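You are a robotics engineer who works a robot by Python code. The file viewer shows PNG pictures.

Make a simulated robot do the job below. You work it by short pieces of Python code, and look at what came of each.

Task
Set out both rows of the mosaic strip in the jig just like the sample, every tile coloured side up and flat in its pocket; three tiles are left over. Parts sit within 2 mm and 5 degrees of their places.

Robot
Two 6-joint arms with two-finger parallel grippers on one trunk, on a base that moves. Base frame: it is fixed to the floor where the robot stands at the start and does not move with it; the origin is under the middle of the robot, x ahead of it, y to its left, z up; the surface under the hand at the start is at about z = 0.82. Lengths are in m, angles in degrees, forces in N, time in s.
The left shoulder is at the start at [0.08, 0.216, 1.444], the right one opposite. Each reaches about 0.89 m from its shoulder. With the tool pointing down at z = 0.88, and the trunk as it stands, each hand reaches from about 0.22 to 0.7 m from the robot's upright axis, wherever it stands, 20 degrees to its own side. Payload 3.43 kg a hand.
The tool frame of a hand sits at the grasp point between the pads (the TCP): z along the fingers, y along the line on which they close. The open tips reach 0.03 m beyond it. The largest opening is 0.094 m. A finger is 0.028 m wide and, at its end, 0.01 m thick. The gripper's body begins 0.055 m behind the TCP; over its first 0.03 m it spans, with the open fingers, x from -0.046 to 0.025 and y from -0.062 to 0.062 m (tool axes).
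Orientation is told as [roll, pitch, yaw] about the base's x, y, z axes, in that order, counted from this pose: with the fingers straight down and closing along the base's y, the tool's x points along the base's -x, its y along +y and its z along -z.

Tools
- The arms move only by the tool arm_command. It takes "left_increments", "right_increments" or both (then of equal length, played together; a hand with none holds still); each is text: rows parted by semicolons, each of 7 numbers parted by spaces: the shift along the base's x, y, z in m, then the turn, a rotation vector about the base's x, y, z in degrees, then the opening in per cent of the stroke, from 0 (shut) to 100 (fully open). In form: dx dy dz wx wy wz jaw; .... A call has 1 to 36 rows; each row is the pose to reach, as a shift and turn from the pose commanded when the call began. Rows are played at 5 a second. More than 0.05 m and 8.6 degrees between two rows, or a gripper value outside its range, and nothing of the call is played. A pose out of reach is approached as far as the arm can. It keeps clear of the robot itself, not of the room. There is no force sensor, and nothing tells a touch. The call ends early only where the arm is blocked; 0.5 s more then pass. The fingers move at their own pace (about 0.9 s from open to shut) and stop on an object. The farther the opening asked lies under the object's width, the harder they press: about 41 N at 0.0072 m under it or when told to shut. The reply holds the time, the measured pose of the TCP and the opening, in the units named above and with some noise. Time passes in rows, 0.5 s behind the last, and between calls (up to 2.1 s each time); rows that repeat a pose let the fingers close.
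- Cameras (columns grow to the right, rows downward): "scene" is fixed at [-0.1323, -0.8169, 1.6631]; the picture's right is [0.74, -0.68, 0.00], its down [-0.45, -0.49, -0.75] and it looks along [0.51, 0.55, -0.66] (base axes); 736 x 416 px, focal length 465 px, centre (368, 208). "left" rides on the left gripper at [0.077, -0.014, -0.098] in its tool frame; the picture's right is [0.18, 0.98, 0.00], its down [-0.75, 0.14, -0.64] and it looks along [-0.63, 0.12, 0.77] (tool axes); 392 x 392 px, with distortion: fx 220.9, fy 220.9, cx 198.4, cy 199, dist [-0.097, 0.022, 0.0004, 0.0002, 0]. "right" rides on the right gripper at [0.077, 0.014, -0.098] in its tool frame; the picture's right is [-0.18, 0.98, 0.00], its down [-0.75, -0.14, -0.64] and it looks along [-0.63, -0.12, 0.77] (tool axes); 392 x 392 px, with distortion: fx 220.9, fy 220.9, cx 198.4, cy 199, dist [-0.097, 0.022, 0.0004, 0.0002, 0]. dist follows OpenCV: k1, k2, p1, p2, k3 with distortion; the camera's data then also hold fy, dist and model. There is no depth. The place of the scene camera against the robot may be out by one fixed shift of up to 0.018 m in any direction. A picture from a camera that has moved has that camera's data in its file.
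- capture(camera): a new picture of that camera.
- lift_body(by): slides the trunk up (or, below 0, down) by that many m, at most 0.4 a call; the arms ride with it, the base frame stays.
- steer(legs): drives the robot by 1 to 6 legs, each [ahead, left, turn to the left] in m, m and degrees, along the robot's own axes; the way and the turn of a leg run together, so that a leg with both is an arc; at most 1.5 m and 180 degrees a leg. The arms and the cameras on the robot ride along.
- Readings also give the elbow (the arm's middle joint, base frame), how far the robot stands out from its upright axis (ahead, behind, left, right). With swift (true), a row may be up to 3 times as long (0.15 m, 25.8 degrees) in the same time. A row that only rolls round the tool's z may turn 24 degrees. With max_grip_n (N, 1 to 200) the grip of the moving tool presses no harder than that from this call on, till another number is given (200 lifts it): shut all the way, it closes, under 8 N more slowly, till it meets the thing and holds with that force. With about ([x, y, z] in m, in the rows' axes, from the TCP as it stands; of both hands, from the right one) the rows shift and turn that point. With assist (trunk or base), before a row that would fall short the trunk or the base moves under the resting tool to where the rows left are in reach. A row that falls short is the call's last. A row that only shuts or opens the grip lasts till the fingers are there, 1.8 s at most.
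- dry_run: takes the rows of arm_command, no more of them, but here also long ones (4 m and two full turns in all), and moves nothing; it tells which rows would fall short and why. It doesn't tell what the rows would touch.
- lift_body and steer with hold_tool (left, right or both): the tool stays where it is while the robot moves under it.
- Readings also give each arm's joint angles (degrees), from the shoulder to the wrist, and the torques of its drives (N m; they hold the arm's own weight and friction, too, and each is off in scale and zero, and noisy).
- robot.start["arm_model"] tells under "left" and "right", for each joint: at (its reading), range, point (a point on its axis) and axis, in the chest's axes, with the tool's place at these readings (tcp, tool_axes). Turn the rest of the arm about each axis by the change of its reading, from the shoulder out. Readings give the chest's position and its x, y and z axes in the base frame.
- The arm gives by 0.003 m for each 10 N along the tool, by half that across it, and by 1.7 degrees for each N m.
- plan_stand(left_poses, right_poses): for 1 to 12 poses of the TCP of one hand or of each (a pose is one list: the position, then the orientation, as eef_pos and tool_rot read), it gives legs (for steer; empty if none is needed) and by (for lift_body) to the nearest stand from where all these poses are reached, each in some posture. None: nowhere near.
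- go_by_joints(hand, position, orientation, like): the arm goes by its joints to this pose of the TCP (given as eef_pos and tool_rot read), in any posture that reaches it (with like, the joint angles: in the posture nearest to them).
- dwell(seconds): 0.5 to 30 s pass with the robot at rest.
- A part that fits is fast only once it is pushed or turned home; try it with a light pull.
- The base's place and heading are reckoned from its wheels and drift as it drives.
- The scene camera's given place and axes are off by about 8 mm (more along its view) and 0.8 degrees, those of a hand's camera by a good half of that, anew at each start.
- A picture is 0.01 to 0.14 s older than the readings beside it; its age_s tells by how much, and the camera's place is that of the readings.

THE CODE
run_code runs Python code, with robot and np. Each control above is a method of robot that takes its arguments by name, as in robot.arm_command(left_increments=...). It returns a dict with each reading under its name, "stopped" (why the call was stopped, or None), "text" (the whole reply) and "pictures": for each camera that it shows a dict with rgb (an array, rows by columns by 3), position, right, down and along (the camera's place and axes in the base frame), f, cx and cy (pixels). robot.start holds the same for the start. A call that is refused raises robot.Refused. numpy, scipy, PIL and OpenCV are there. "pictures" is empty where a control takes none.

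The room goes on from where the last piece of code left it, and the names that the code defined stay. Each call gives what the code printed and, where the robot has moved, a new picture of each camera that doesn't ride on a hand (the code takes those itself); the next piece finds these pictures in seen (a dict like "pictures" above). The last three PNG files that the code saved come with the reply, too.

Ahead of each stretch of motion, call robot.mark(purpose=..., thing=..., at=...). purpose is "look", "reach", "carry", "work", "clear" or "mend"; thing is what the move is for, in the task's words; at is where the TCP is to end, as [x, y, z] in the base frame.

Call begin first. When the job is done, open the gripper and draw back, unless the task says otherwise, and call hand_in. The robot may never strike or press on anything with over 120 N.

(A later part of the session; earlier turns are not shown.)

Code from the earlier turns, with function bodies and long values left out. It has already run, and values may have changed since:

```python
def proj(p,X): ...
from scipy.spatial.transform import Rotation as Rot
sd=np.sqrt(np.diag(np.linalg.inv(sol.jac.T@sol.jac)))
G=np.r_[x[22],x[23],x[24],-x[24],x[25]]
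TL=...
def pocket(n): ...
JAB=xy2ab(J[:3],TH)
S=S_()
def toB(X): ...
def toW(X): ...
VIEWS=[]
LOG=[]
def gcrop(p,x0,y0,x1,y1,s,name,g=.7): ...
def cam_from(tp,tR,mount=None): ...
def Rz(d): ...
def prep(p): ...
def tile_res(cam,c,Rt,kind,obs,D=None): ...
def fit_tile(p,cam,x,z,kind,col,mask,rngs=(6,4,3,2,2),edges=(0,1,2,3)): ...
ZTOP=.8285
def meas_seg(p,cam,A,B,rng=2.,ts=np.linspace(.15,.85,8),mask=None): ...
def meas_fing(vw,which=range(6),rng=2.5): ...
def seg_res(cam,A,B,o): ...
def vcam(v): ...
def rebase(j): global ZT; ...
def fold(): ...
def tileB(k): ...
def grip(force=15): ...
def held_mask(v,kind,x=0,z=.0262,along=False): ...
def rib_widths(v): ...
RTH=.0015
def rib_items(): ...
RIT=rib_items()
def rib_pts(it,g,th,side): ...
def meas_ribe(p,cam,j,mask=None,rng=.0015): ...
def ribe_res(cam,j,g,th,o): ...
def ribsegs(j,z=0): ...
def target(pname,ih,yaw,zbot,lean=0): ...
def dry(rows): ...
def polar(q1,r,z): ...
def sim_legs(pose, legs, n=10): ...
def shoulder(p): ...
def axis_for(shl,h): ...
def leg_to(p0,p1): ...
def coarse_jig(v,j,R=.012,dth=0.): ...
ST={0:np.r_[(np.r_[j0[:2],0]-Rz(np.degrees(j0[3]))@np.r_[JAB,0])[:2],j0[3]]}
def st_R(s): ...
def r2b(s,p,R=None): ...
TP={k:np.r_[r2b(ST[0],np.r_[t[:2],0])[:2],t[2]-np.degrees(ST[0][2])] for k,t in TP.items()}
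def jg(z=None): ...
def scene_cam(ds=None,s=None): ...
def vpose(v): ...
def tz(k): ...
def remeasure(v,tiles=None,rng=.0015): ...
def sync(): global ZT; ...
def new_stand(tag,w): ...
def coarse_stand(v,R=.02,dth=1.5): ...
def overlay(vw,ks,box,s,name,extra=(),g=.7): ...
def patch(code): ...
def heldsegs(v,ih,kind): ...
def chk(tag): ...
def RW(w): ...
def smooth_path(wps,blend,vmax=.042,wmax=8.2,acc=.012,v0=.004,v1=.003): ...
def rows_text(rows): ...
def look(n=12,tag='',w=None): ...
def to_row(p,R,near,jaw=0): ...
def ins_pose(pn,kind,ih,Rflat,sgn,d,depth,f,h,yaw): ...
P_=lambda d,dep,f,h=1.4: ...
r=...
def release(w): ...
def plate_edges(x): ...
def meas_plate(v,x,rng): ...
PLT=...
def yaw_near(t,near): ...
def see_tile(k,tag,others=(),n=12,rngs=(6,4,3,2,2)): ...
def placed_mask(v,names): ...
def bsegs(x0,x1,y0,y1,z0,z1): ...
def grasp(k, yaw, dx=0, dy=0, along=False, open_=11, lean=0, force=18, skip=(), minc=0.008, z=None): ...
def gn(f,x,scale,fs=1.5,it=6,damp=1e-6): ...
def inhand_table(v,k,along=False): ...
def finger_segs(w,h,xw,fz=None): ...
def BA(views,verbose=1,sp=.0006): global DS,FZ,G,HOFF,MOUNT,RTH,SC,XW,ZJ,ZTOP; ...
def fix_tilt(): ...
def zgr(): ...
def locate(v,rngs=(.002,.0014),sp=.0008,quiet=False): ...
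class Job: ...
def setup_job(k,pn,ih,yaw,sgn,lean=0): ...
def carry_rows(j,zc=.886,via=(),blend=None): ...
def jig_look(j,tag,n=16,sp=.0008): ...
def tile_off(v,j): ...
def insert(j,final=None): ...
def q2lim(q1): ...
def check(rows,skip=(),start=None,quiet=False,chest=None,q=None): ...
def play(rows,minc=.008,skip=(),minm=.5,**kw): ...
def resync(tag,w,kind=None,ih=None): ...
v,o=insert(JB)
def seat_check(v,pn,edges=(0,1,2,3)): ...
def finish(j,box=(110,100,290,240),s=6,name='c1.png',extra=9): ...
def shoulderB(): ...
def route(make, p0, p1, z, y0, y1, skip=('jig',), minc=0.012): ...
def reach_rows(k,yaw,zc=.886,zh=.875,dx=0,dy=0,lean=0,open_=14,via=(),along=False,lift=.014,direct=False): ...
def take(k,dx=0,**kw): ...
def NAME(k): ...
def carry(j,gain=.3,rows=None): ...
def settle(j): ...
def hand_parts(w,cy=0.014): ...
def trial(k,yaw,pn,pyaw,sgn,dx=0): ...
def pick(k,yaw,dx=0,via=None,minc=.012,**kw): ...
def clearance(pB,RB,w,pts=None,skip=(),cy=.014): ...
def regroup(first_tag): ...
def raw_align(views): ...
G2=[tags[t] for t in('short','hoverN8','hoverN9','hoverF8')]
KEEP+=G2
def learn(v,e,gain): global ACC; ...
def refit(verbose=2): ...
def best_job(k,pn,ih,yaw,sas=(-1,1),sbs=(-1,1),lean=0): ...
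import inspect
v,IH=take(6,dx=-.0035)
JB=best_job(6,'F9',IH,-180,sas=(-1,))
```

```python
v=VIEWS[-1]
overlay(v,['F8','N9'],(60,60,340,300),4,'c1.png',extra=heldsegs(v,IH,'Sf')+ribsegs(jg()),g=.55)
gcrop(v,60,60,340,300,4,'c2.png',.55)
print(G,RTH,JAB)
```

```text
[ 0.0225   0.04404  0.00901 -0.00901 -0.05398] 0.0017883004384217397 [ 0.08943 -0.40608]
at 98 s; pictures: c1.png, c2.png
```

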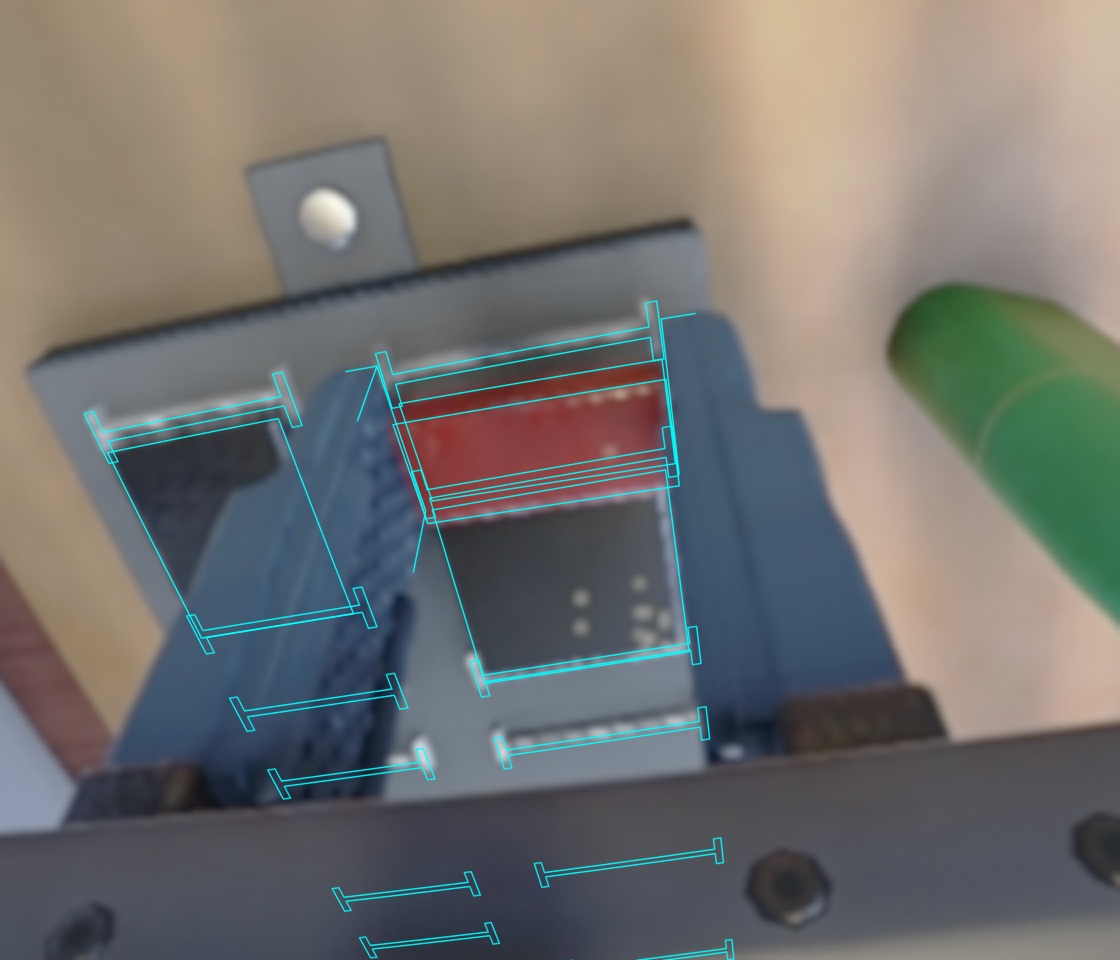

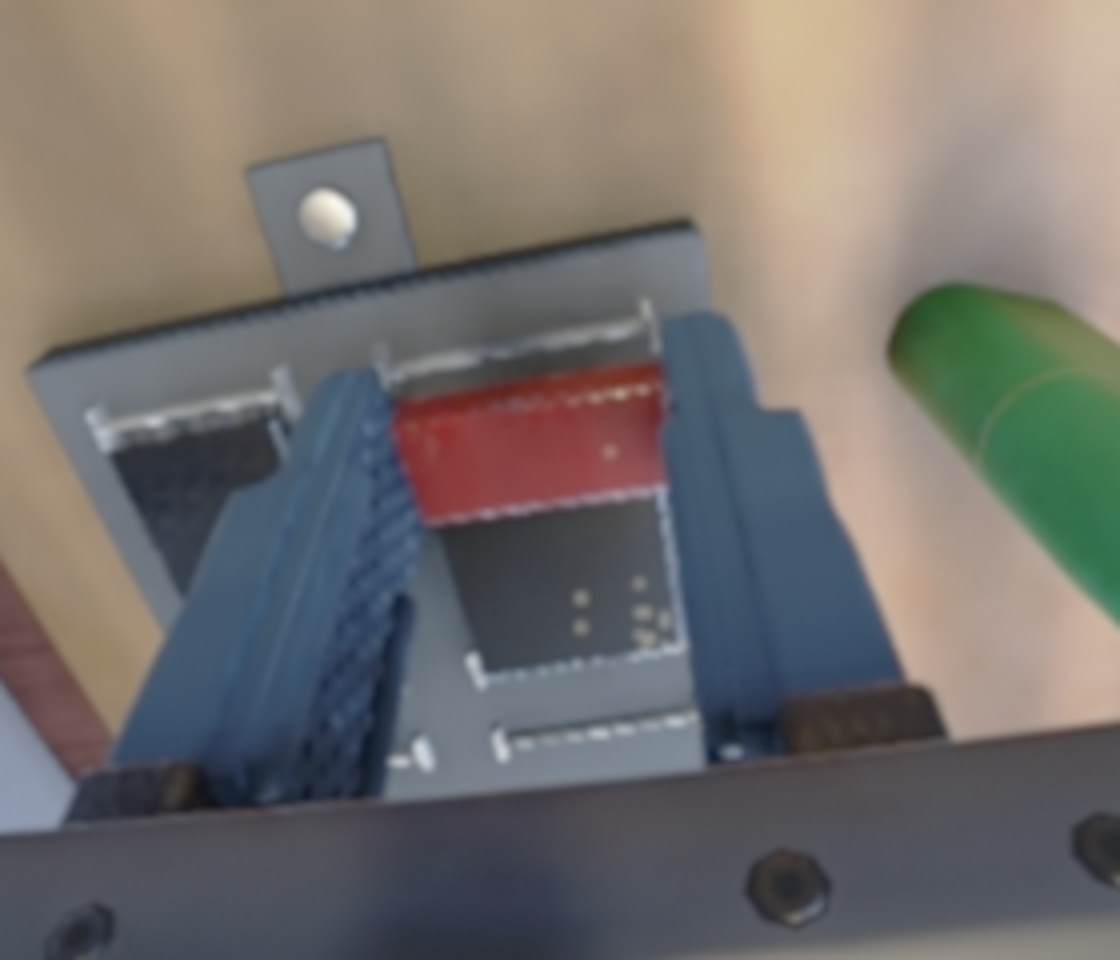

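```python
def plate_res(cam,x,o):
    C=plate_edges(x); e=o[:,0].astype(int); t=o[:,2:3]; X=C[e]*(1-t)+C[(e+1)%4]*t; X[:,2]-=o[:,1]*x[5]
    return ((proj(cam,X)-o[:,3:5])*o[:,5:7]).sum(1)
def meas_plate(v,x,rng):
    cam=vcam(v); C=plate_edges(x); out=[]; ctr=C.mean(0); m=v.get('rmask',v['mask'])
    for e in range(4):
        A,B=C[e],C[(e+1)%4]; n=(A+B)/2-ctr; n/=np.linalg.norm(n); tan=(cam['position']-A)@n/(cam['position'][2]-x[4])
        ts=np.linspace(.01,.99,50) if e%2==0 else np.r_[np.linspace(.05,.35,5),np.linspace(.65,.95,5)]
        for lev in ((0,) if tan<0 else (0,1) if tan>.25 else ()):
            for t in ts:
                P0=A*(1-t)+B*t-[0,0,lev*x[5]]; d=(B-A)/np.linalg.norm(B-A)*.002
                if np.linalg.norm((P0-cam['position'])[:2])>1.3*(cam['position'][2]-x[4]): continue
                o=meas_seg(v,cam,P0-d,P0+d,rng if tan<0 else min(rng,2),[.5],m)
                if len(o): out.append((e,lev,t,*o[0,1:]))
    return np.array(out).reshape(-1,7)
cal=[VIEWS[i] for i in(24,25,26,27,28,31,32,33,36,37,38,41,42,43)]
x=PLT.copy()
for rg in(3,2):
    O=[meas_plate(w,x,rg) for w in cal]; cams=[vcam(w) for w in cal]
    x,r,sd=gn(lambda y:np.concatenate([plate_res(c,y,o) for c,o in zip(cams,O)]+[(y-PLT)/.003]),x,1e-3,.8)
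print(x.round(4),(sd*1e3).round(2),len(r),np.sqrt(np.mean(r**2)))
for w,c,o in zip(cal,cams,O):
    r=plate_res(c,x,o); print(w['tag'],{(e,l):(round(float(np.median(r[(o[:,0]==e)&(o[:,1]==l)])),2),int(((o[:,0]==e)&(o[:,1]==l)).sum())) for e in range(4) for l in(0,1) if((o[:,0]==e)&(o[:,1]==l)).any()})
PLT2=x.copy()
v['d']=np.zeros(6); o=meas_plate(v,x,3); r=plate_res(vcam(v),x,o); print('now',{(e,l):(round(float(np.median(r[(o[:,0]==e)&(o[:,1]==l)])),2),int(((o[:,0]==e)&(o[:,1]==l)).sum())) for e in range(4) for l in(0,1) if((o[:,0]==e)&(o[:,1]==l)).any()})
```

```text
code17:3: RuntimeWarning: invalid value encountered in divide
  prep(p); ts=np.asarray(ts)[:,None]; u=proj(cam,A*(1-ts)+B*ts); d=proj(cam,B)-proj(cam,A); tn=d/np.linalg.norm(d); n=np.array([tn[1],-tn[0]]); out=[]
code17:8: RuntimeWarning: invalid value encountered in cast
  if mask is not None and not mask[np.round(pts[:,1]).astype(int),np.round(pts[:,0]).astype(int)].all(): continue
Traceback (most recent call last):
  File "code80", line 19, in <module>
    O=[meas_plate(w,x,rg) for w in cal]; cams=[vcam(w) for w in cal]
       ~~~~~~~~~~^^^^^^^^
  File "code80", line 13, in meas_plate
    o=meas_seg(v,cam,P0-d,P0+d,rng if tan<0 else min(rng,2),[.5],m)
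  File "code17", line 8, in meas_seg
    if mask is not None and not mask[np.round(pts[:,1]).astype(int),np.round(pts[:,0]).astype(int)].all(): continue
                                ~~~~^^^^^^^^^^^^^^^^^^^^^^^^^^^^^^^^^^^^^^^^^^^^^^^^^^^^^^^^^^^^^^^
IndexError: index -9223372036854775808 is out of bounds for axis 0 with size 392
at 98 s; pictures: none, as the robot has not moved
```

```python
def meas_plate(v,x,rng):
    cam=vcam(v); C=plate_edges(x); out=[]; ctr=C.mean(0); m=v.get('rmask',v['mask'])
    for e in range(4):
        A,B=C[e],C[(e+1)%4]; n=(A+B)/2-ctr; n/=np.linalg.norm(n); tan=(cam['position']-A)@n/(cam['position'][2]-x[4])
        ts=np.linspace(.01,.99,50) if e%2==0 else np.r_[np.linspace(.05,.35,5),np.linspace(.65,.95,5)]
        for lev in ((0,) if tan<0 else (0,1) if tan>.25 else ()):
            for t in ts:
                P0=A*(1-t)+B*t-[0,0,lev*x[5]]; d=(B-A)/np.linalg.norm(B-A)*.002; rel=P0-cam['position']
                if np.linalg.norm(rel[:2])>1.3*(cam['position'][2]-x[4]) or rel@cam['along']<.62*np.linalg.norm(rel): continue
                o=meas_seg(v,cam,P0-d,P0+d,rng if tan<0 else min(rng,2),[.5],m)
                if len(o): out.append((e,lev,t,*o[0,1:]))
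    return np.array(out).reshape(-1,7)
def pstat(o,r): return {(e,l):(round(float(np.median(r[(o[:,0]==e)&(o[:,1]==l)])),2),int(((o[:,0]==e)&(o[:,1]==l)).sum())) for e in range(4) for l in(0,1) if((o[:,0]==e)&(o[:,1]==l)).any()}
x=PLT.copy()
for rg in(3,2):
    O=[meas_plate(w,x,rg) for w in cal]; cams=[vcam(w) for w in cal]
    x,r,sd=gn(lambda y:np.concatenate([plate_res(c,y,o) for c,o in zip(cams,O)]+[(y-PLT)/.003]),x,1e-3,.8)
print(x.round(4),(sd*1e3).round(2),len(r),np.sqrt(np.mean(r**2)))
for w,c,o in zip(cal,cams,O): print(w['tag'],pstat(o,plate_res(c,x,o)))
PLT2=x.copy()
v['d']=np.zeros(6); o=meas_plate(v,x,3); print('now',pstat(o,plate_res(vcam(v),x,o)))
```

```text
[ 0.0768  0.4399 -0.4709 -0.3514  0.831   0.011 ] [0.45 0.14 0.13 0.12 0.23 0.71] 414 0.4309812533951062
way2 {(0, 0): (-0.07, 13), (2, 0): (-0.62, 11), (3, 0): (-0.02, 4)}
short {(0, 0): (-0.29, 22), (2, 0): (0.58, 13)}
hoverN8 {(0, 0): (-0.1, 18), (2, 0): (0.07, 10)}
inN8 {(0, 0): (0.08, 19), (2, 0): (0.57, 9)}
relN8 {(0, 0): (0.15, 19), (2, 0): (0.3, 12)}
hoverN9 {(0, 0): (-0.1, 18), (2, 0): (0.86, 5)}
inN9 {(0, 0): (0.2, 15), (1, 0): (0.05, 10), (1, 1): (-0.02, 10), (2, 0): (0.17, 5)}
relN9 {(0, 0): (0.1, 15), (1, 0): (0.08, 10), (1, 1): (0.02, 10), (2, 0): (0.07, 7)}
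hoverF8 {(0, 0): (-0.44, 7), (2, 0): (0.06, 11)}
inF8 {(0, 0): (-0.16, 7), (2, 0): (-0.56, 11)}
relF8 {(0, 0): (-0.57, 6), (2, 0): (-0.59, 11)}
hoverN2 {(0, 0): (-0.12, 20), (2, 0): (-0.0, 15)}
inN2 {(0, 0): (0.06, 19), (2, 0): (-0.35, 12)}
relN2 {(0, 0): (0.07, 19), (2, 0): (-0.17, 15)}
now {(0, 0): (-1.64, 1), (1, 0): (1.14, 7), (1, 1): (1.3, 10), (2, 0): (0.33, 5)}
at 98 s; pictures: none, as the robot has not moved
```

```python
PLT=PLT2.copy()
def locate(v,rngs=(.002,.0014),sp=.0008,quiet=False):
    for rg in rngs:
        remeasure(v,None,rg); v['plate']=meas_plate(v,PLT,rg*1500)
        def f(d):
            p=v['cp']+d[:3]; R=Rot.from_rotvec(d[3:]).as_matrix()@v['cR']; cam=cam_from(*r2b(ST[v['stand']],p,R))
            r=[d[:3]/(sp*np.array([1,1,1.]) if np.ndim(sp)==0 else np.array(sp)),d[3:]/np.radians(.25),Rot.from_matrix(R@v['tR'].T).as_rotvec()/np.radians(.1)]
            if len(v['ribe']): r.append(ribe_res(cam,jg(),G,RTH,v['ribe'])/.5)
            if len(v['plate']): r.append(plate_res(cam,PLT,v['plate'])/.8)
            for k,obs in v['tiles'].items():
                if len(obs): r.append(tile_res(cam,np.r_[TP[k][:2],tz(k)],Rz(TP[k][2]),TL[k][1],obs)/1.2)
            return np.concatenate(r)
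        v['d'],r,sd=gn(f,v.get('d',np.zeros(6)),1e-3,2.)
    p,R=vpose(v); e=S.BM.T@v['d'][:3]; ey=np.degrees(S.BM.T@v['d'][3:])
    if not quiet: print('  located: n',len(v['ribe']),len(v['plate']),'rms %.2f'%np.sqrt(np.mean(r[9:]**2)) if len(r)>9 else '','off mm',(e*1e3).round(2),'sd',(sd[:3]*1e3).round(2),'deg',ey.round(2))
    return e,ey
def carry(j,gain=.3,rows=None):
    robot.mark(purpose='carry',thing='%s to %s row pocket %d'%(NAME(j.k),'near' if j.pn[0]=='N' else 'far',int(j.pn[1])+1),at=list(toW(j.pose(0,3.5,0)[:3])))
    c=S.cmd; tg=j.pose(-1,-7,1)
    if rows is None:
        up=np.r_[c[:2],.886,c[3]+np.clip(tg[3]-c[3],-3,3)]
        rows=route(lambda via:carry_rows(j,via=[up]+via,blend=[(.02,.04)]+[.08]*len(via)+[(.04,.014)]),c[:2],tg[:2],.886,c[3],tg[3])
    play(rows,skip=('jig',))
    v,e=jig_look(j,'hover'+j.pn); assert len(v['ribe'])+len(v['plate'])>=10 and np.abs(e).max()<.003; learn(v,e,gain); j.corr=-.2*e*(1-gain); return v
e,ey=locate(v); print(tile_off(v,JB).round(2), 'aim',((JB.pose(-1,-7,1)[:3]+RW(JB.pose(-1,-7,1))@IH[0])[:2]-JAB-pocket('F9')).round(5))
overlay(v,['F8','N9'],(100,100,290,260),6,'c1.png',extra=heldsegs(v,IH,'Sf')+ribsegs(jg()),g=.55)
```

```text
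located: n 3 26 rms 0.26 off mm [-0.61 -0.79  0.36] sd [0.27 0.25 0.5 ] deg [ 0.07  0.29 -0.1 ]
[-0.52 -1.4   9.32] aim [ 0.00024 -0.00065]
at 98 s; pictures: c1.png
```

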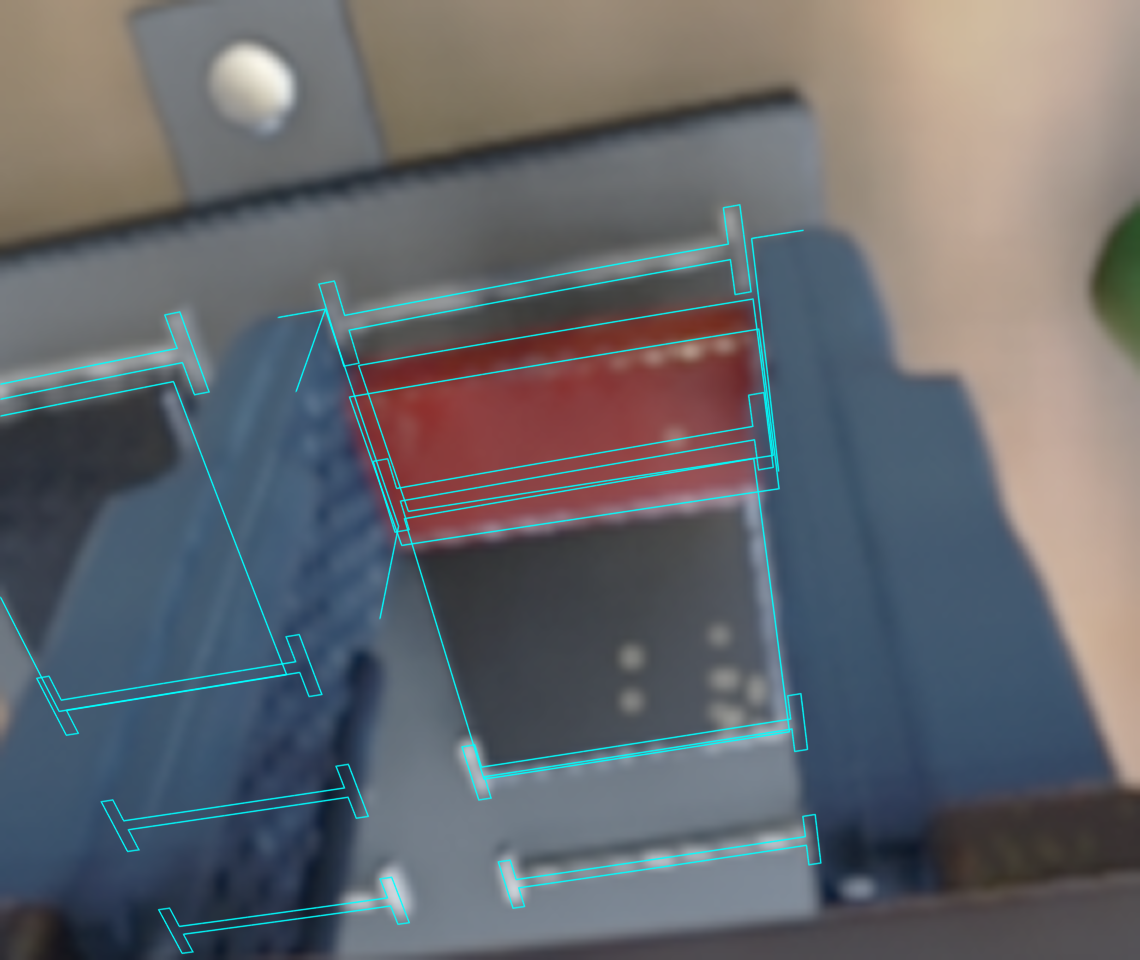

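```python
learn(v,e,.25); JB.corr=-.2*e*.75
v=settle(JB)
overlay(v,['F8','N9'],(100,100,290,260),6,'c1.png',extra=heldsegs(v,IH,'Sf')+ribsegs(jg()),g=.55)
```

```text
9 rows ik 0.0000 {'body': 26.4, 'wrist': 9.2, 'elbow': 97.8, 'roll': 66, 'yaw': 95.3} [('green', 21, 'body', 8), ('greenpin', 34, 'body', 8)]
  t 99.7 err [ 0.1 -1.5  1.2] open 0.0411 chest z 1.3827 tq [-0.54, 8.21, 0.47, 6.74]
  located: n 1 27 rms 0.40 off mm [-0.4  -0.32  1.23] sd [0.35 0.29 0.53] deg [-0.17  0.34 -0.04]
  tile rel pocket (a,b, underside vs rib top) mm [-0.47 -0.28 -2.44] aimed depth 3.6
at 100 s; pictures: scene, c1.png
```

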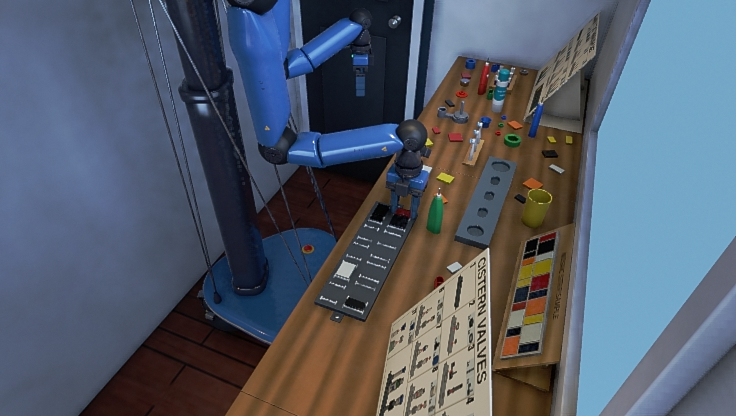

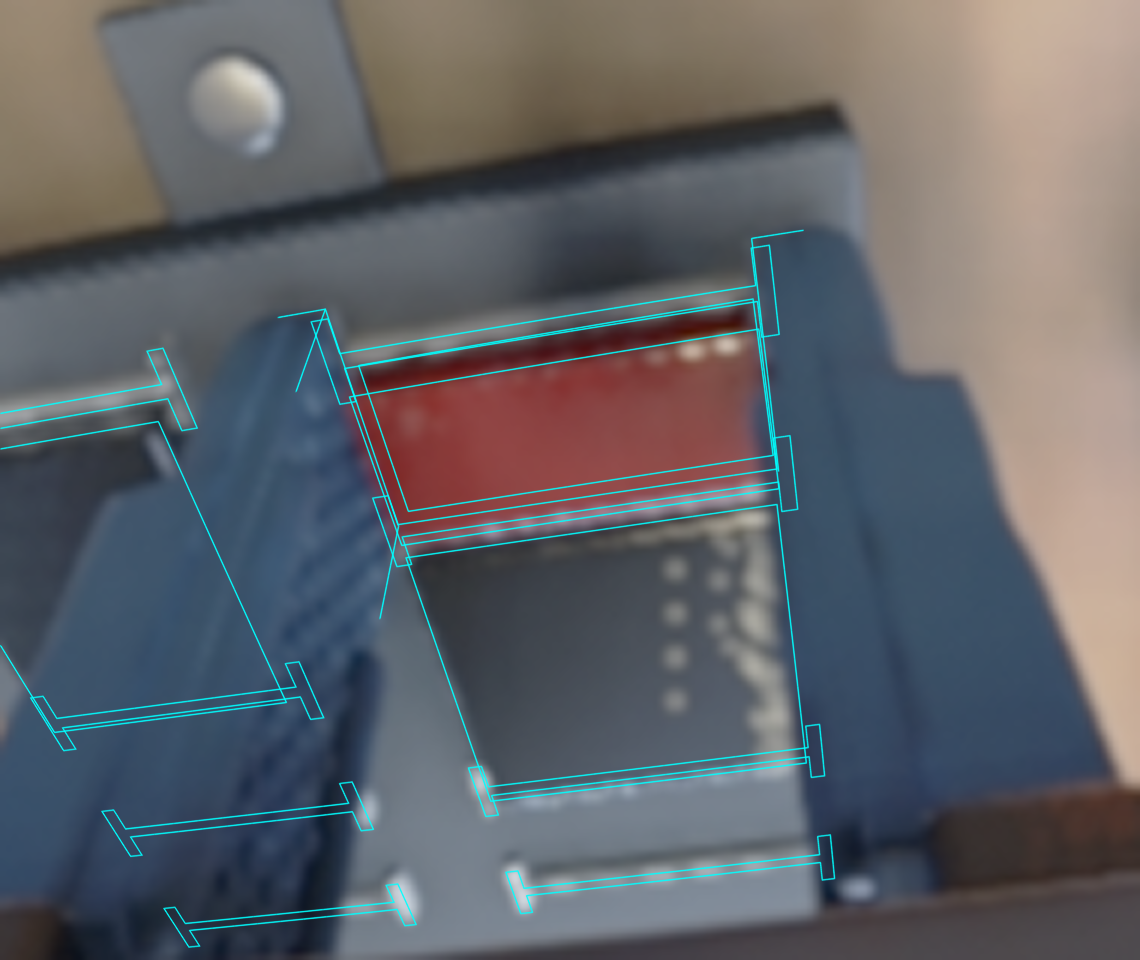

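```python
v=finish(JB,(100,70,290,240),6,extra=8)
for yaw in(-178,2):
    try: trial(2,yaw,'N7',-180,(1,1),dx=.0035)
    except Exception as e: print('err',e)
```

```text
release t 100.5 None 0.0496
  located: n 3 25 rms 0.41 off mm [ 1.02 -0.53 -0.16] sd [0.24 0.18 0.4 ] deg [ 0.04 -0.05  0.08]
  seat: edge residual px (model outside +) {'-a': (-2.41, 9), '-b': (-0.66, 9), '+a': (1.83, 5)}
yaw -178
7 rows ik 0.0000 {'body': 33.1, 'wrist': 5.8, 'elbow': 88.3, 'roll': 46, 'yaw': 92.4} [('green', 21, 'body', 0), ('greenpin', 34, 'body', 0), ('block', 112, 'finger', 6)]
1 rows ik 0.0000 {'body': 50.4, 'wrist': 12.8, 'elbow': 84.8, 'roll': 46, 'yaw': 92.4} [('heads', 104, 'cam', 0), ('block', 110, 'finger', 0), ('green', 125, 'back', 0)]
10 rows ik 0.0000 {'body': 12.8, 'wrist': 5.7, 'elbow': 85.5, 'roll': 45, 'yaw': 92.0} [('green', 62, 'body', 5), ('greenpin', 74, 'body', 5), ('heads', 106, 'cam', 0)]
yaw 2
26 rows ik 0.0001 {'body': 33.1, 'wrist': 5.6, 'elbow': 87.4, 'roll': 66, 'yaw': 91.6} [('green', 19, 'body', 2), ('greenpin', 31, 'body', 2), ('block', 111, 'finger', 20)]
1 rows ik 0.0000 {'body': 51.0, 'wrist': 13.0, 'elbow': 84.0, 'roll': 119, 'yaw': 91.6} [('green', 100, 'cam', 0), ('block', 110, 'finger', 0), ('greenpin', 113, 'cam', 0)]
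26 rows ik 0.0001 {'body': 12.8, 'wrist': 6.8, 'elbow': 84.8, 'roll': 74, 'yaw': 91.6} [('green', 68, 'body', 19), ('greenpin', 81, 'body', 19), ('block', 118, 'finger', 0)]
at 101 s; pictures: scene, c1.png
```

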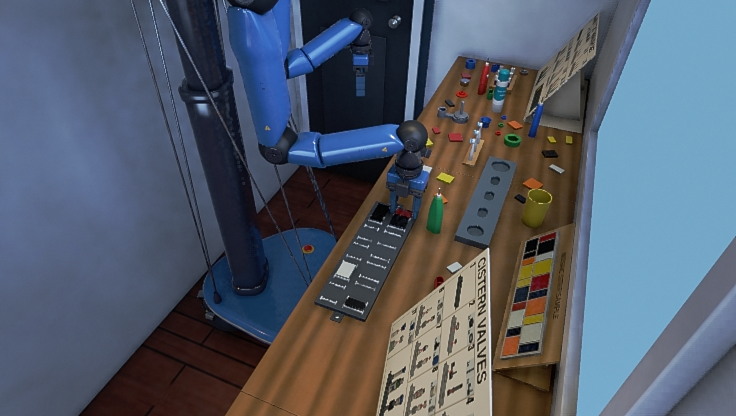

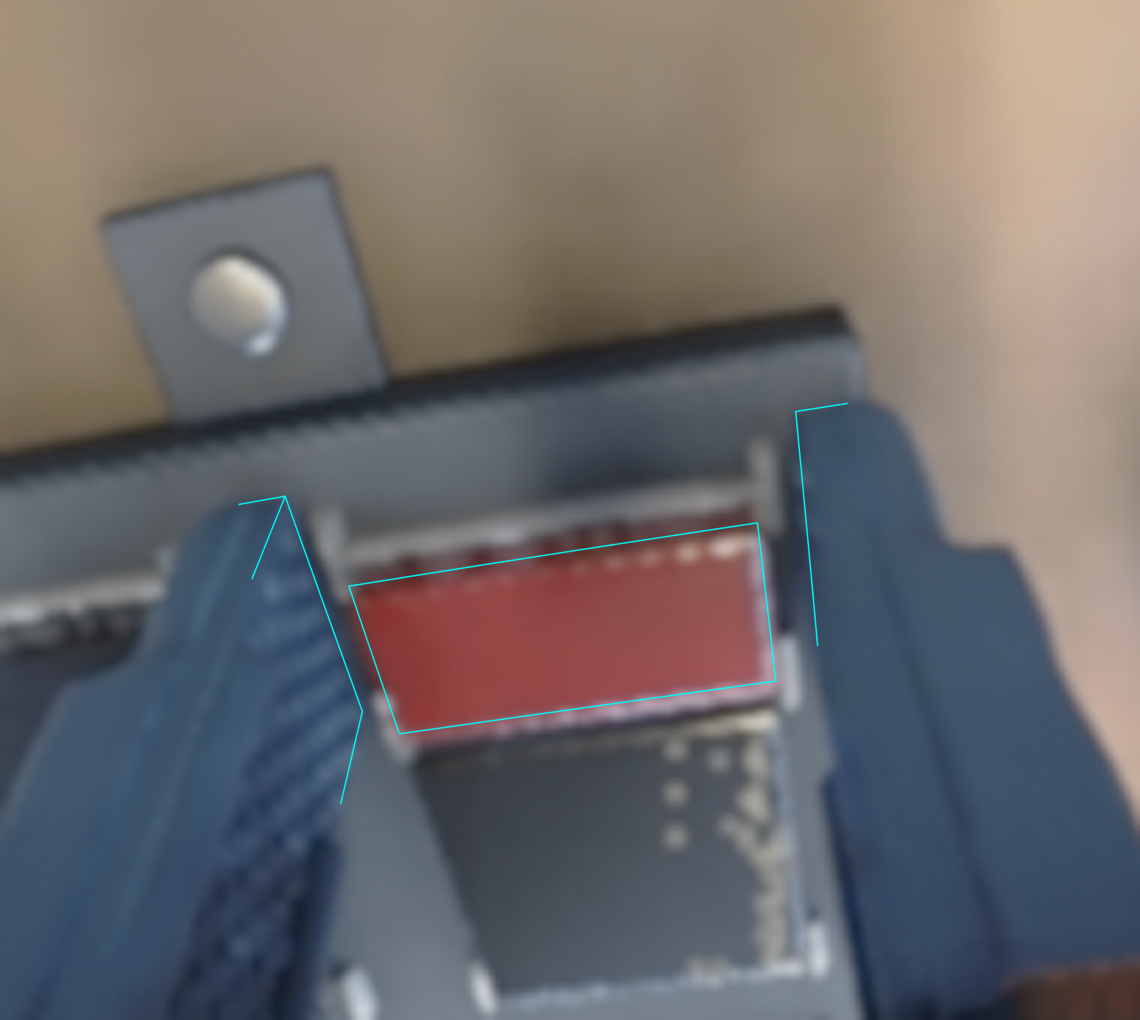

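```python
v=pick(2,-178,dx=.0035)
overlay(v,[2,3],(40,20,360,280),3,'c1.png')
```

```text
7 rows ik 0.0000 {'body': 33.1, 'wrist': 5.8, 'elbow': 88.3, 'roll': 46, 'yaw': 92.4} [('green', 21, 'body', 0), ('greenpin', 34, 'body', 0), ('block', 112, 'finger', 6)]
  t 102.9 err [ 1.6 -1.4  0.5] open 0.0513 chest z 1.3843 tq [-0.42, 11.97, 0.68, 7.93]
  tile 2 ('orange', 'Sn') moved mm [-1.   0.4] deg 0.3 n 40 rms 0.38
at 103 s; pictures: scene, c1.png
```

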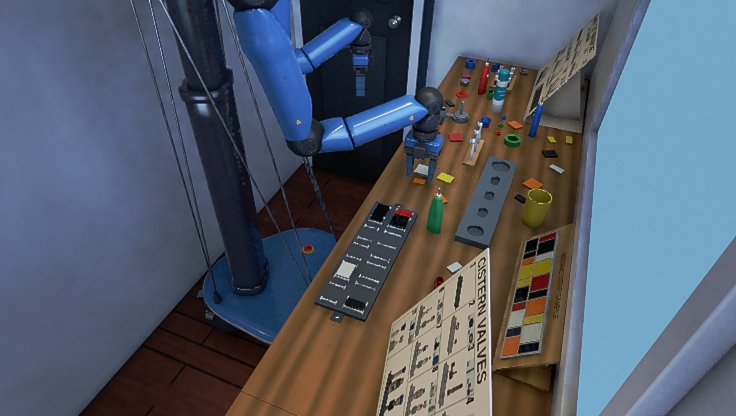

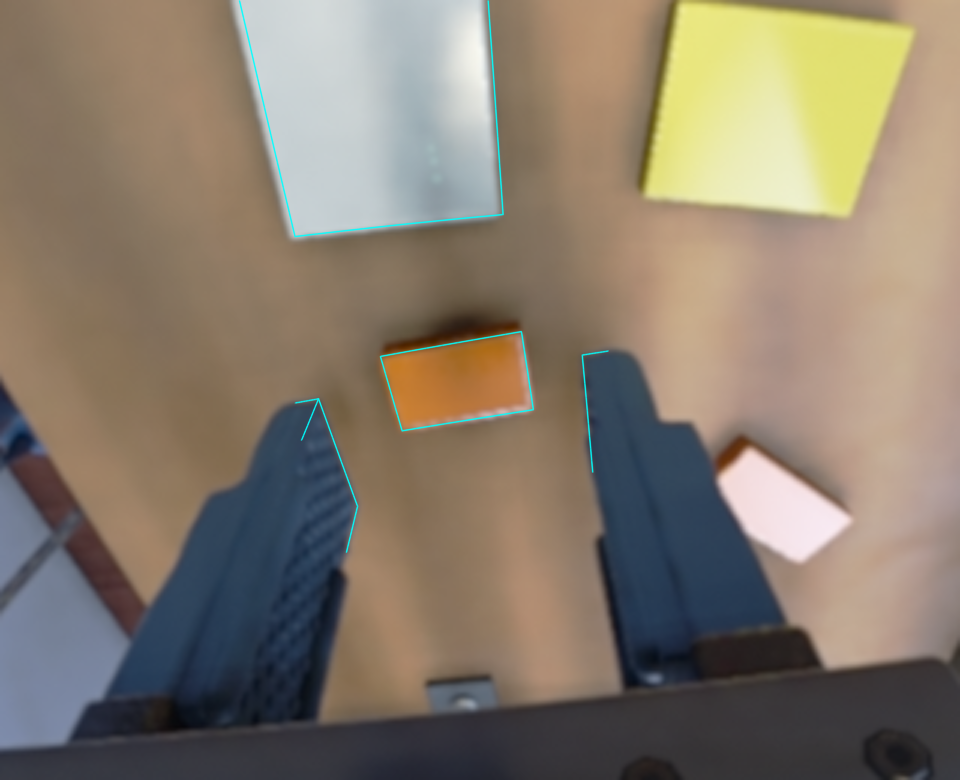

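```python
vh=v
for k in(3,4):
    x,obs,rms=fit_tile(vh,vcam(vh),TP[k],ZTOP,TL[k][1],TL[k][0],vh['mask'],(4,3,2,2)); print(k,((x-TP[k])*[1e3,1e3,1]).round(1),len(obs),round(rms,2)); TP[k]=x
v,IH=take(2,dx=.0035)
JB=best_job(2,'N7',IH,-180,sas=(1,))
v=carry(JB,.25)
print(tile_off(v,JB).round(2))
overlay(v,['N8','N9','F8','F9'],(40,20,360,280),4,'c1.png',extra=heldsegs(v,IH,'Sn')+ribsegs(jg()),g=.55)
```

```text
3 [-0.2  1.   0.3] 36 0.35
4 [ 0.6 -0.5  0.6] 36 0.38
3 rows ik 0.0000 {'body': 50.3, 'wrist': 9.5, 'elbow': 84.9, 'roll': 46, 'yaw': 92.4} [('heads', 105, 'cam', 2), ('block', 112, 'finger', 0), ('green', 124, 'back', 2)]
  t 104.0 err [ 0.6 -0.4  0.3] open 0.0431 chest z 1.3843 tq [0.06, 12.55, 0.45, 7.31]
  grip t 105.3 stop None open 0.0312 err [ 0.6 -0.1  0.7]
  in hand [ 3.2  0.  27. ] (-0.21, 24, 0.52, [-0.29, -0.29, -0.64])
  corner (1, 1) 9.8
9 rows ik 0.0000 {'body': 13.0, 'wrist': 5.7, 'elbow': 85.7, 'roll': 45, 'yaw': 92.2} [('green', 62, 'body', 4), ('greenpin', 75, 'body', 4), ('heads', 107, 'cam', 0)]
  t 107.5 err [-0.8 -1.2  1.2] open 0.0312 chest z 1.3843 tq [-0.62, 3.67, 0.63, 7.43]
  located: n 11 31 rms 0.45 off mm [0.01 0.25 0.49] sd [0.73 0.37 0.2 ] deg [-0.36  0.04 -0.36]
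[-0.26 -0.45  9.45]
at 108 s; pictures: scene, c1.png
```

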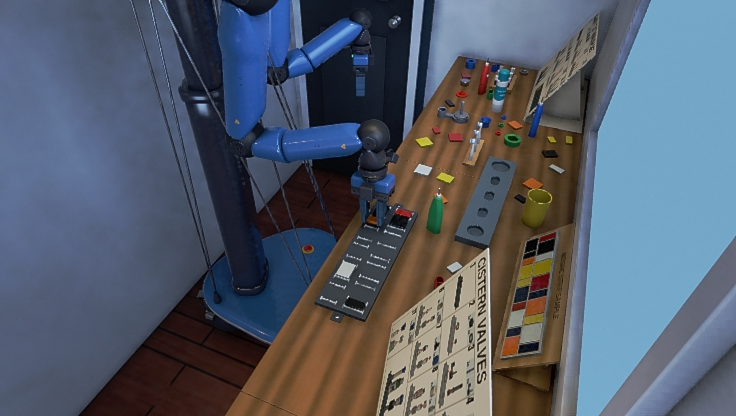

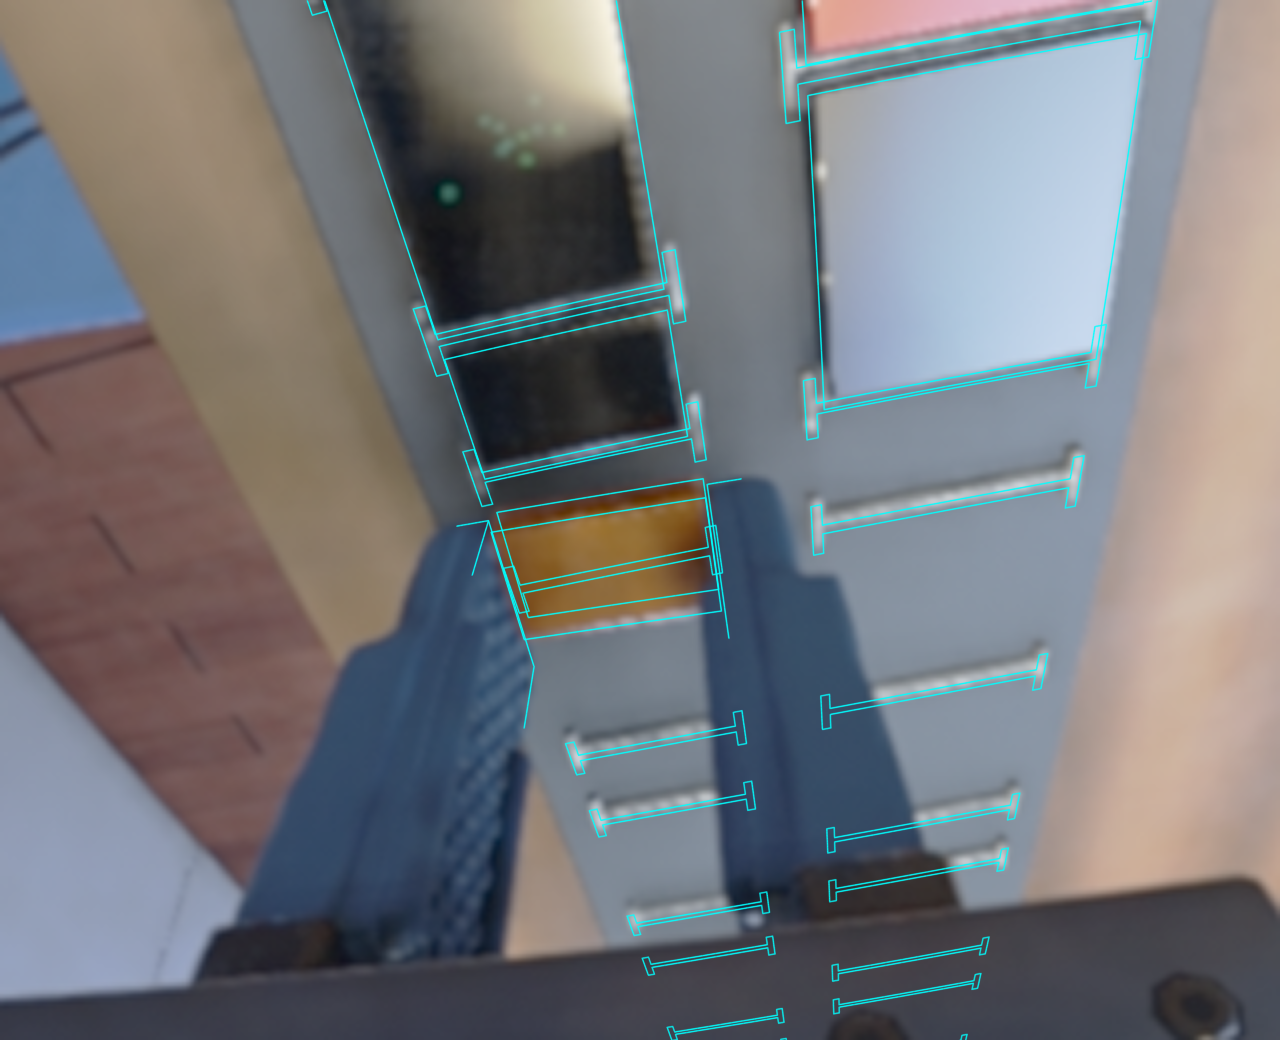

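```python
src=inspect.getsource(meas_ribe).replace('gm[kk]<7','gm[kk]<RMIN'); RMIN=3.5
import linecache
def defn(src,name):
    fn='gen_'+name; linecache.cache[fn]=(len(src),None,src.splitlines(True),fn); exec(compile(src,fn,'exec'),globals())
defn(src,'meas_ribe')
e,ey=locate(v,(.0025,.002,.0014)); print(tile_off(v,JB).round(2))
o=v['ribe']; r=ribe_res(vcam(v),jg(),G,RTH,o); print(np.c_[RIT[o[:,0].astype(int)][:,:3],o[:,1:3],r].round(2))
overlay(v,['N8','N9','F8','F9'],(120,60,330,260),5,'c1.png',extra=heldsegs(v,IH,'Sn')+ribsegs(jg()),g=.55)
```

```text
located: n 22 32 rms 0.39 off mm [-1.11  0.18  0.4 ] sd [0.24 0.16 0.18] deg [-0.36  0.06 -0.41]
[-1.39 -0.46  9.48]
[[ 0.    8.    0.   -1.    0.   -0.02]
 [ 0.    8.    0.   -1.    0.    0.05]
 [ 0.    8.    0.   -1.    0.    0.18]
 [ 1.    8.    0.    1.    0.    0.18]
 [ 1.    8.    0.    1.    0.    0.26]
 [ 0.    9.    0.   -1.    0.    0.09]
 [ 0.    9.    0.   -1.    0.   -0.02]
 [ 0.    9.    0.   -1.    0.   -0.04]
 [ 1.    9.    0.    1.    0.    0.15]
 [ 1.    9.    0.    1.    0.    0.19]
 [ 1.   12.    0.    1.    0.   -0.15]
 [ 1.   12.    1.   -1.    0.    0.29]
 [ 1.   12.    1.   -1.    0.    0.54]
 [ 1.   15.    0.    1.    0.    0.2 ]
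 [ 0.    9.    1.   -1.    0.    0.08]
 [ 1.    9.    3.   -1.    0.    0.39]
 [ 1.    9.    3.   -1.    0.    0.22]
 [ 0.   11.    1.   -1.    0.    0.07]
 [ 0.   11.    1.   -1.    0.   -0.04]
 [ 0.   11.    1.   -1.    0.    0.04]
 [ 1.   11.    3.   -1.    0.    0.07]
 [ 1.   11.    3.   -1.    0.   -0.24]]
at 108 s; pictures: c1.png
```

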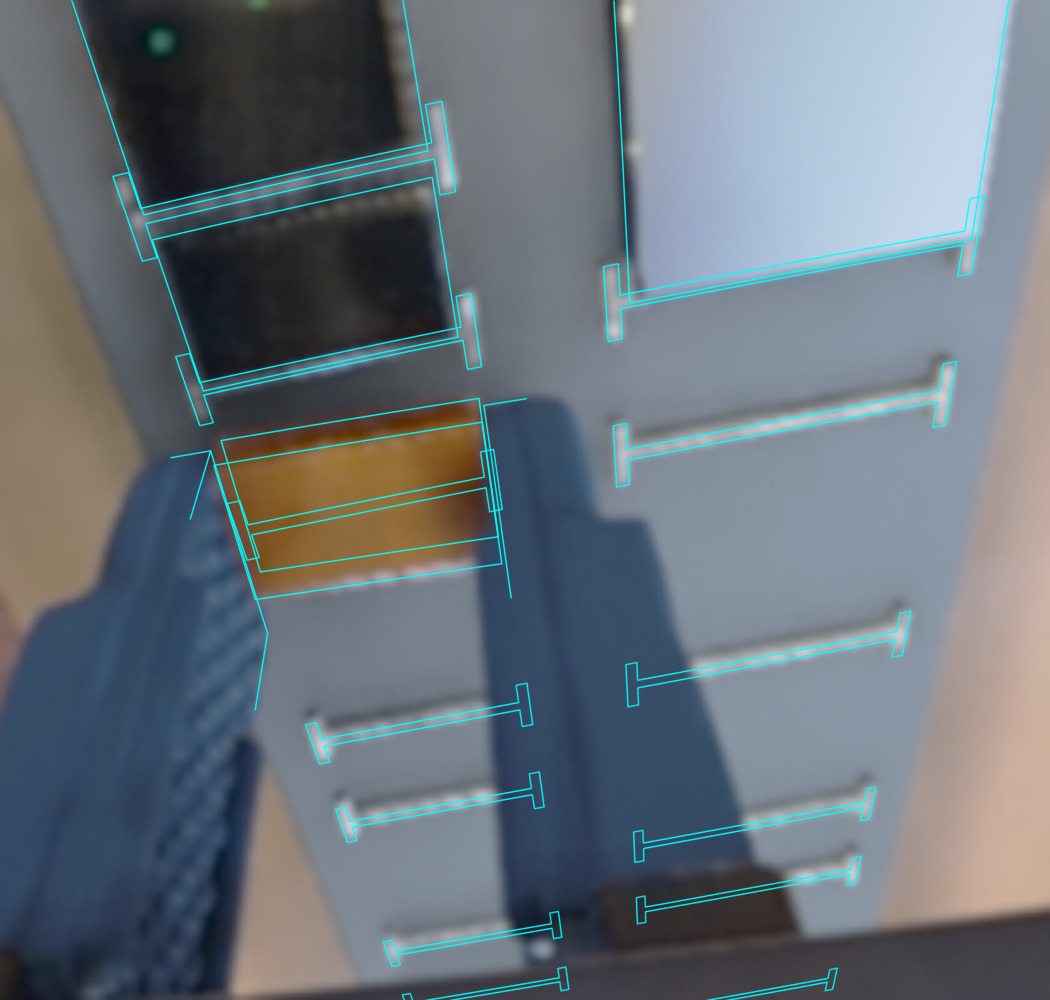

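```python
G2.pop(); KEEP.pop(); learn(v,e*[1,0,0],.25); JB.corr=-.2*e*.75
src=inspect.getsource(locate).replace('rngs=(.002,.0014)','rngs=(.0026,.002,.0014)'); defn(src,'locate')
v=settle(JB)
overlay(v,['N8','N9','F8','F9'],(120,60,330,260),5,'c1.png',extra=heldsegs(v,IH,'Sn')+ribsegs(jg()),g=.55)
```

```text
9 rows ik 0.0000 {'body': 10.2, 'wrist': 10.2, 'elbow': 108.2, 'roll': 74, 'yaw': 86.5} [('green', 86, 'body', 8), ('greenpin', 99, 'body', 8)]
  t 109.5 err [1.7 0.2 2.9] open 0.0312 chest z 1.3847 tq [-0.13, 3.72, 0.88, 5.34]
  located: n 20 33 rms 0.38 off mm [0.41 0.41 2.63] sd [0.21 0.16 0.18] deg [-0.11  0.04 -0.11]
  tile rel pocket (a,b, underside vs rib top) mm [ 0.56  0.32 -1.08] aimed depth 3.6
Traceback (most recent call last):
  File "code88", line 3, in <module>
    v=settle(JB)
  File "code61", line 40, in settle
    v,o=insert(j); assert o[2]<-1.2,'not in'; return v
                          ^^^^^^^^^
AssertionError: not in
at 110 s; pictures: scene
```

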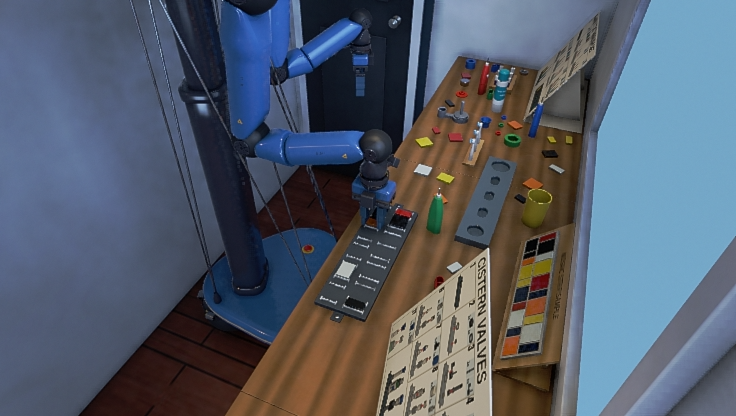

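```python
v=VIEWS[-1]
overlay(v,['N8'],(140,120,270,230),8,'c1.png',extra=heldsegs(v,IH,'Sn')+ribsegs(jg()),g=.55)
gcrop(v,140,120,270,230,8,'c2.png',.55)
gcrop(VIEWS[-2],140,120,270,230,8,'c3.png',.55)
for c,r in LOG[-28:]: print(c[:3].round(4),c[5].round(),((toB(r['right_eef_pos'])-c[:3])*1e3).round(1),r['right_joint torques'][:6])
```

```text
[-0.0511 -0.4567  0.8531] 43.0 [ 0.4 -0.2 -0.9] [0.13, 18.01, 0.51, 7.81, -0.03, 0.09]
[-0.0511 -0.4567  0.8531] 0.0 [ 0.2 -0.6 -0.5] [0.11, 16.82, 0.18, 8.05, -0.07, 0.1]
[ 0.4033 -0.3784  0.8772] 0.0 [ 0.7 -1.1  0.2] [0.33, 4.64, 0.35, 7.98, 0.02, 0.19]
[ 0.404  -0.3795  0.8648] 0.0 [ 0.4 -0.7  1.9] [0.04, 5.2, 0.55, 6.75, -0.19, 0.17]
[ 0.404  -0.3795  0.8648] 40.0 [-0.9 -0.1 -0.6] [-0.36, 5.34, 0.56, 7.73, -0.09, 0.0]
[ 0.3114 -0.5396  0.875 ] 56.0 [ 0.1 -1.3  0.8] [0.62, 11.81, 0.52, 7.27, 0.04, 0.09]
[ 0.3113 -0.5395  0.8531] 53.0 [ 0.5 -0.9 -1.5] [0.29, 12.23, 0.39, 7.81, -0.03, 0.03]
[ 0.3113 -0.5395  0.8531] 0.0 [ 0.7 -1.  -1.3] [-0.01, 12.76, 0.22, 7.71, 0.05, 0.1]
[ 0.378  -0.4369  0.8771] 0.0 [ 0.2 -1.2  0.9] [0.17, 7.42, 0.13, 7.55, 0.01, 0.23]
[ 0.3789 -0.4375  0.8647] 0.0 [-0.1  0.2  1.7] [0.39, 7.59, 0.34, 7.47, 0.0, 0.35]
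[ 0.3789 -0.4375  0.8647] 49.0 [-0.8 -0.5  0.7] [0.44, 7.47, 0.23, 7.93, -0.04, -0.03]
[ 0.311 -0.691  0.875] 46.0 [-0.1 -1.1  2.2] [0.02, 19.93, 0.08, 7.35, 0.01, 0.05]
[ 0.3113 -0.6919  0.8531] 43.0 [ 0.  -2.6  2.3] [-0.06, 20.81, 0.76, 8.37, -0.05, -0.07]
[ 0.3113 -0.6919  0.8531] 0.0 [ 1.  -2.1  1.4] [0.03, 21.39, 0.23, 7.6, 0.0, 0.09]
[ 0.1814 -0.3807  0.8772] 0.0 [-1.4 -1.9  1.3] [-0.78, 7.49, 0.63, 7.01, -0.17, -0.01]
[ 0.181  -0.3794  0.8646] 0.0 [ 0.8 -1.3  1.6] [-0.43, 6.97, 0.54, 7.77, 0.27, 0.81]
[ 0.181  -0.3794  0.8646] 39.0 [ 1.2 -1.3 -0.9] [-0.47, 6.77, 0.48, 7.98, 0.01, 0.07]
[ 0.7302 -0.4735  0.875 ] 56.0 [ 1.6 -1.1  1.4] [-0.64, 18.12, 0.52, 7.84, 0.01, -0.05]
[ 0.7294 -0.4736  0.8531] 53.0 [ 0.8  0.3 -1.3] [0.05, 18.31, 0.46, 7.79, -0.07, -0.13]
[ 0.7294 -0.4736  0.8531] 0.0 [ 0.9  0.  -1.6] [-0.16, 19.06, 0.38, 8.11, -0.02, 0.06]
[ 0.4179 -0.4369  0.8776] 0.0 [ 0.1 -2.   1.4] [-0.17, 7.57, 0.38, 7.3, 0.04, 0.05]
[ 0.4205 -0.4375  0.8646] 0.0 [ 0.1 -1.5  1.2] [-0.54, 8.21, 0.47, 6.74, 0.58, 0.46]
[ 0.4205 -0.4375  0.8646] 49.0 [ 1.  -0.8 -0.3] [0.43, 8.78, 0.96, 7.84, 0.11, 0.14]
[ 0.5725 -0.4303  0.875 ] 46.0 [ 1.6 -1.4  0.5] [-0.42, 11.97, 0.68, 7.93, -0.11, 0.02]
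[ 0.5715 -0.4299  0.8531] 43.0 [ 0.6 -0.4  0.3] [0.06, 12.55, 0.45, 7.31, -0.04, 0.13]
[ 0.5715 -0.4299  0.8531] 0.0 [ 0.6 -0.1  0.7] [0.24, 11.84, 0.53, 7.77, -0.03, 0.24]
[ 0.3475 -0.3784  0.8774] 0.0 [-0.8 -1.2  1.2] [-0.62, 3.67, 0.63, 7.43, -0.31, 0.1]
[ 0.3452 -0.3796  0.8646] 0.0 [1.7 0.2 2.9] [-0.13, 3.72, 0.88, 5.34, 0.49, 0.48]
at 110 s; pictures: c1.png, c2.png, c3.png
```

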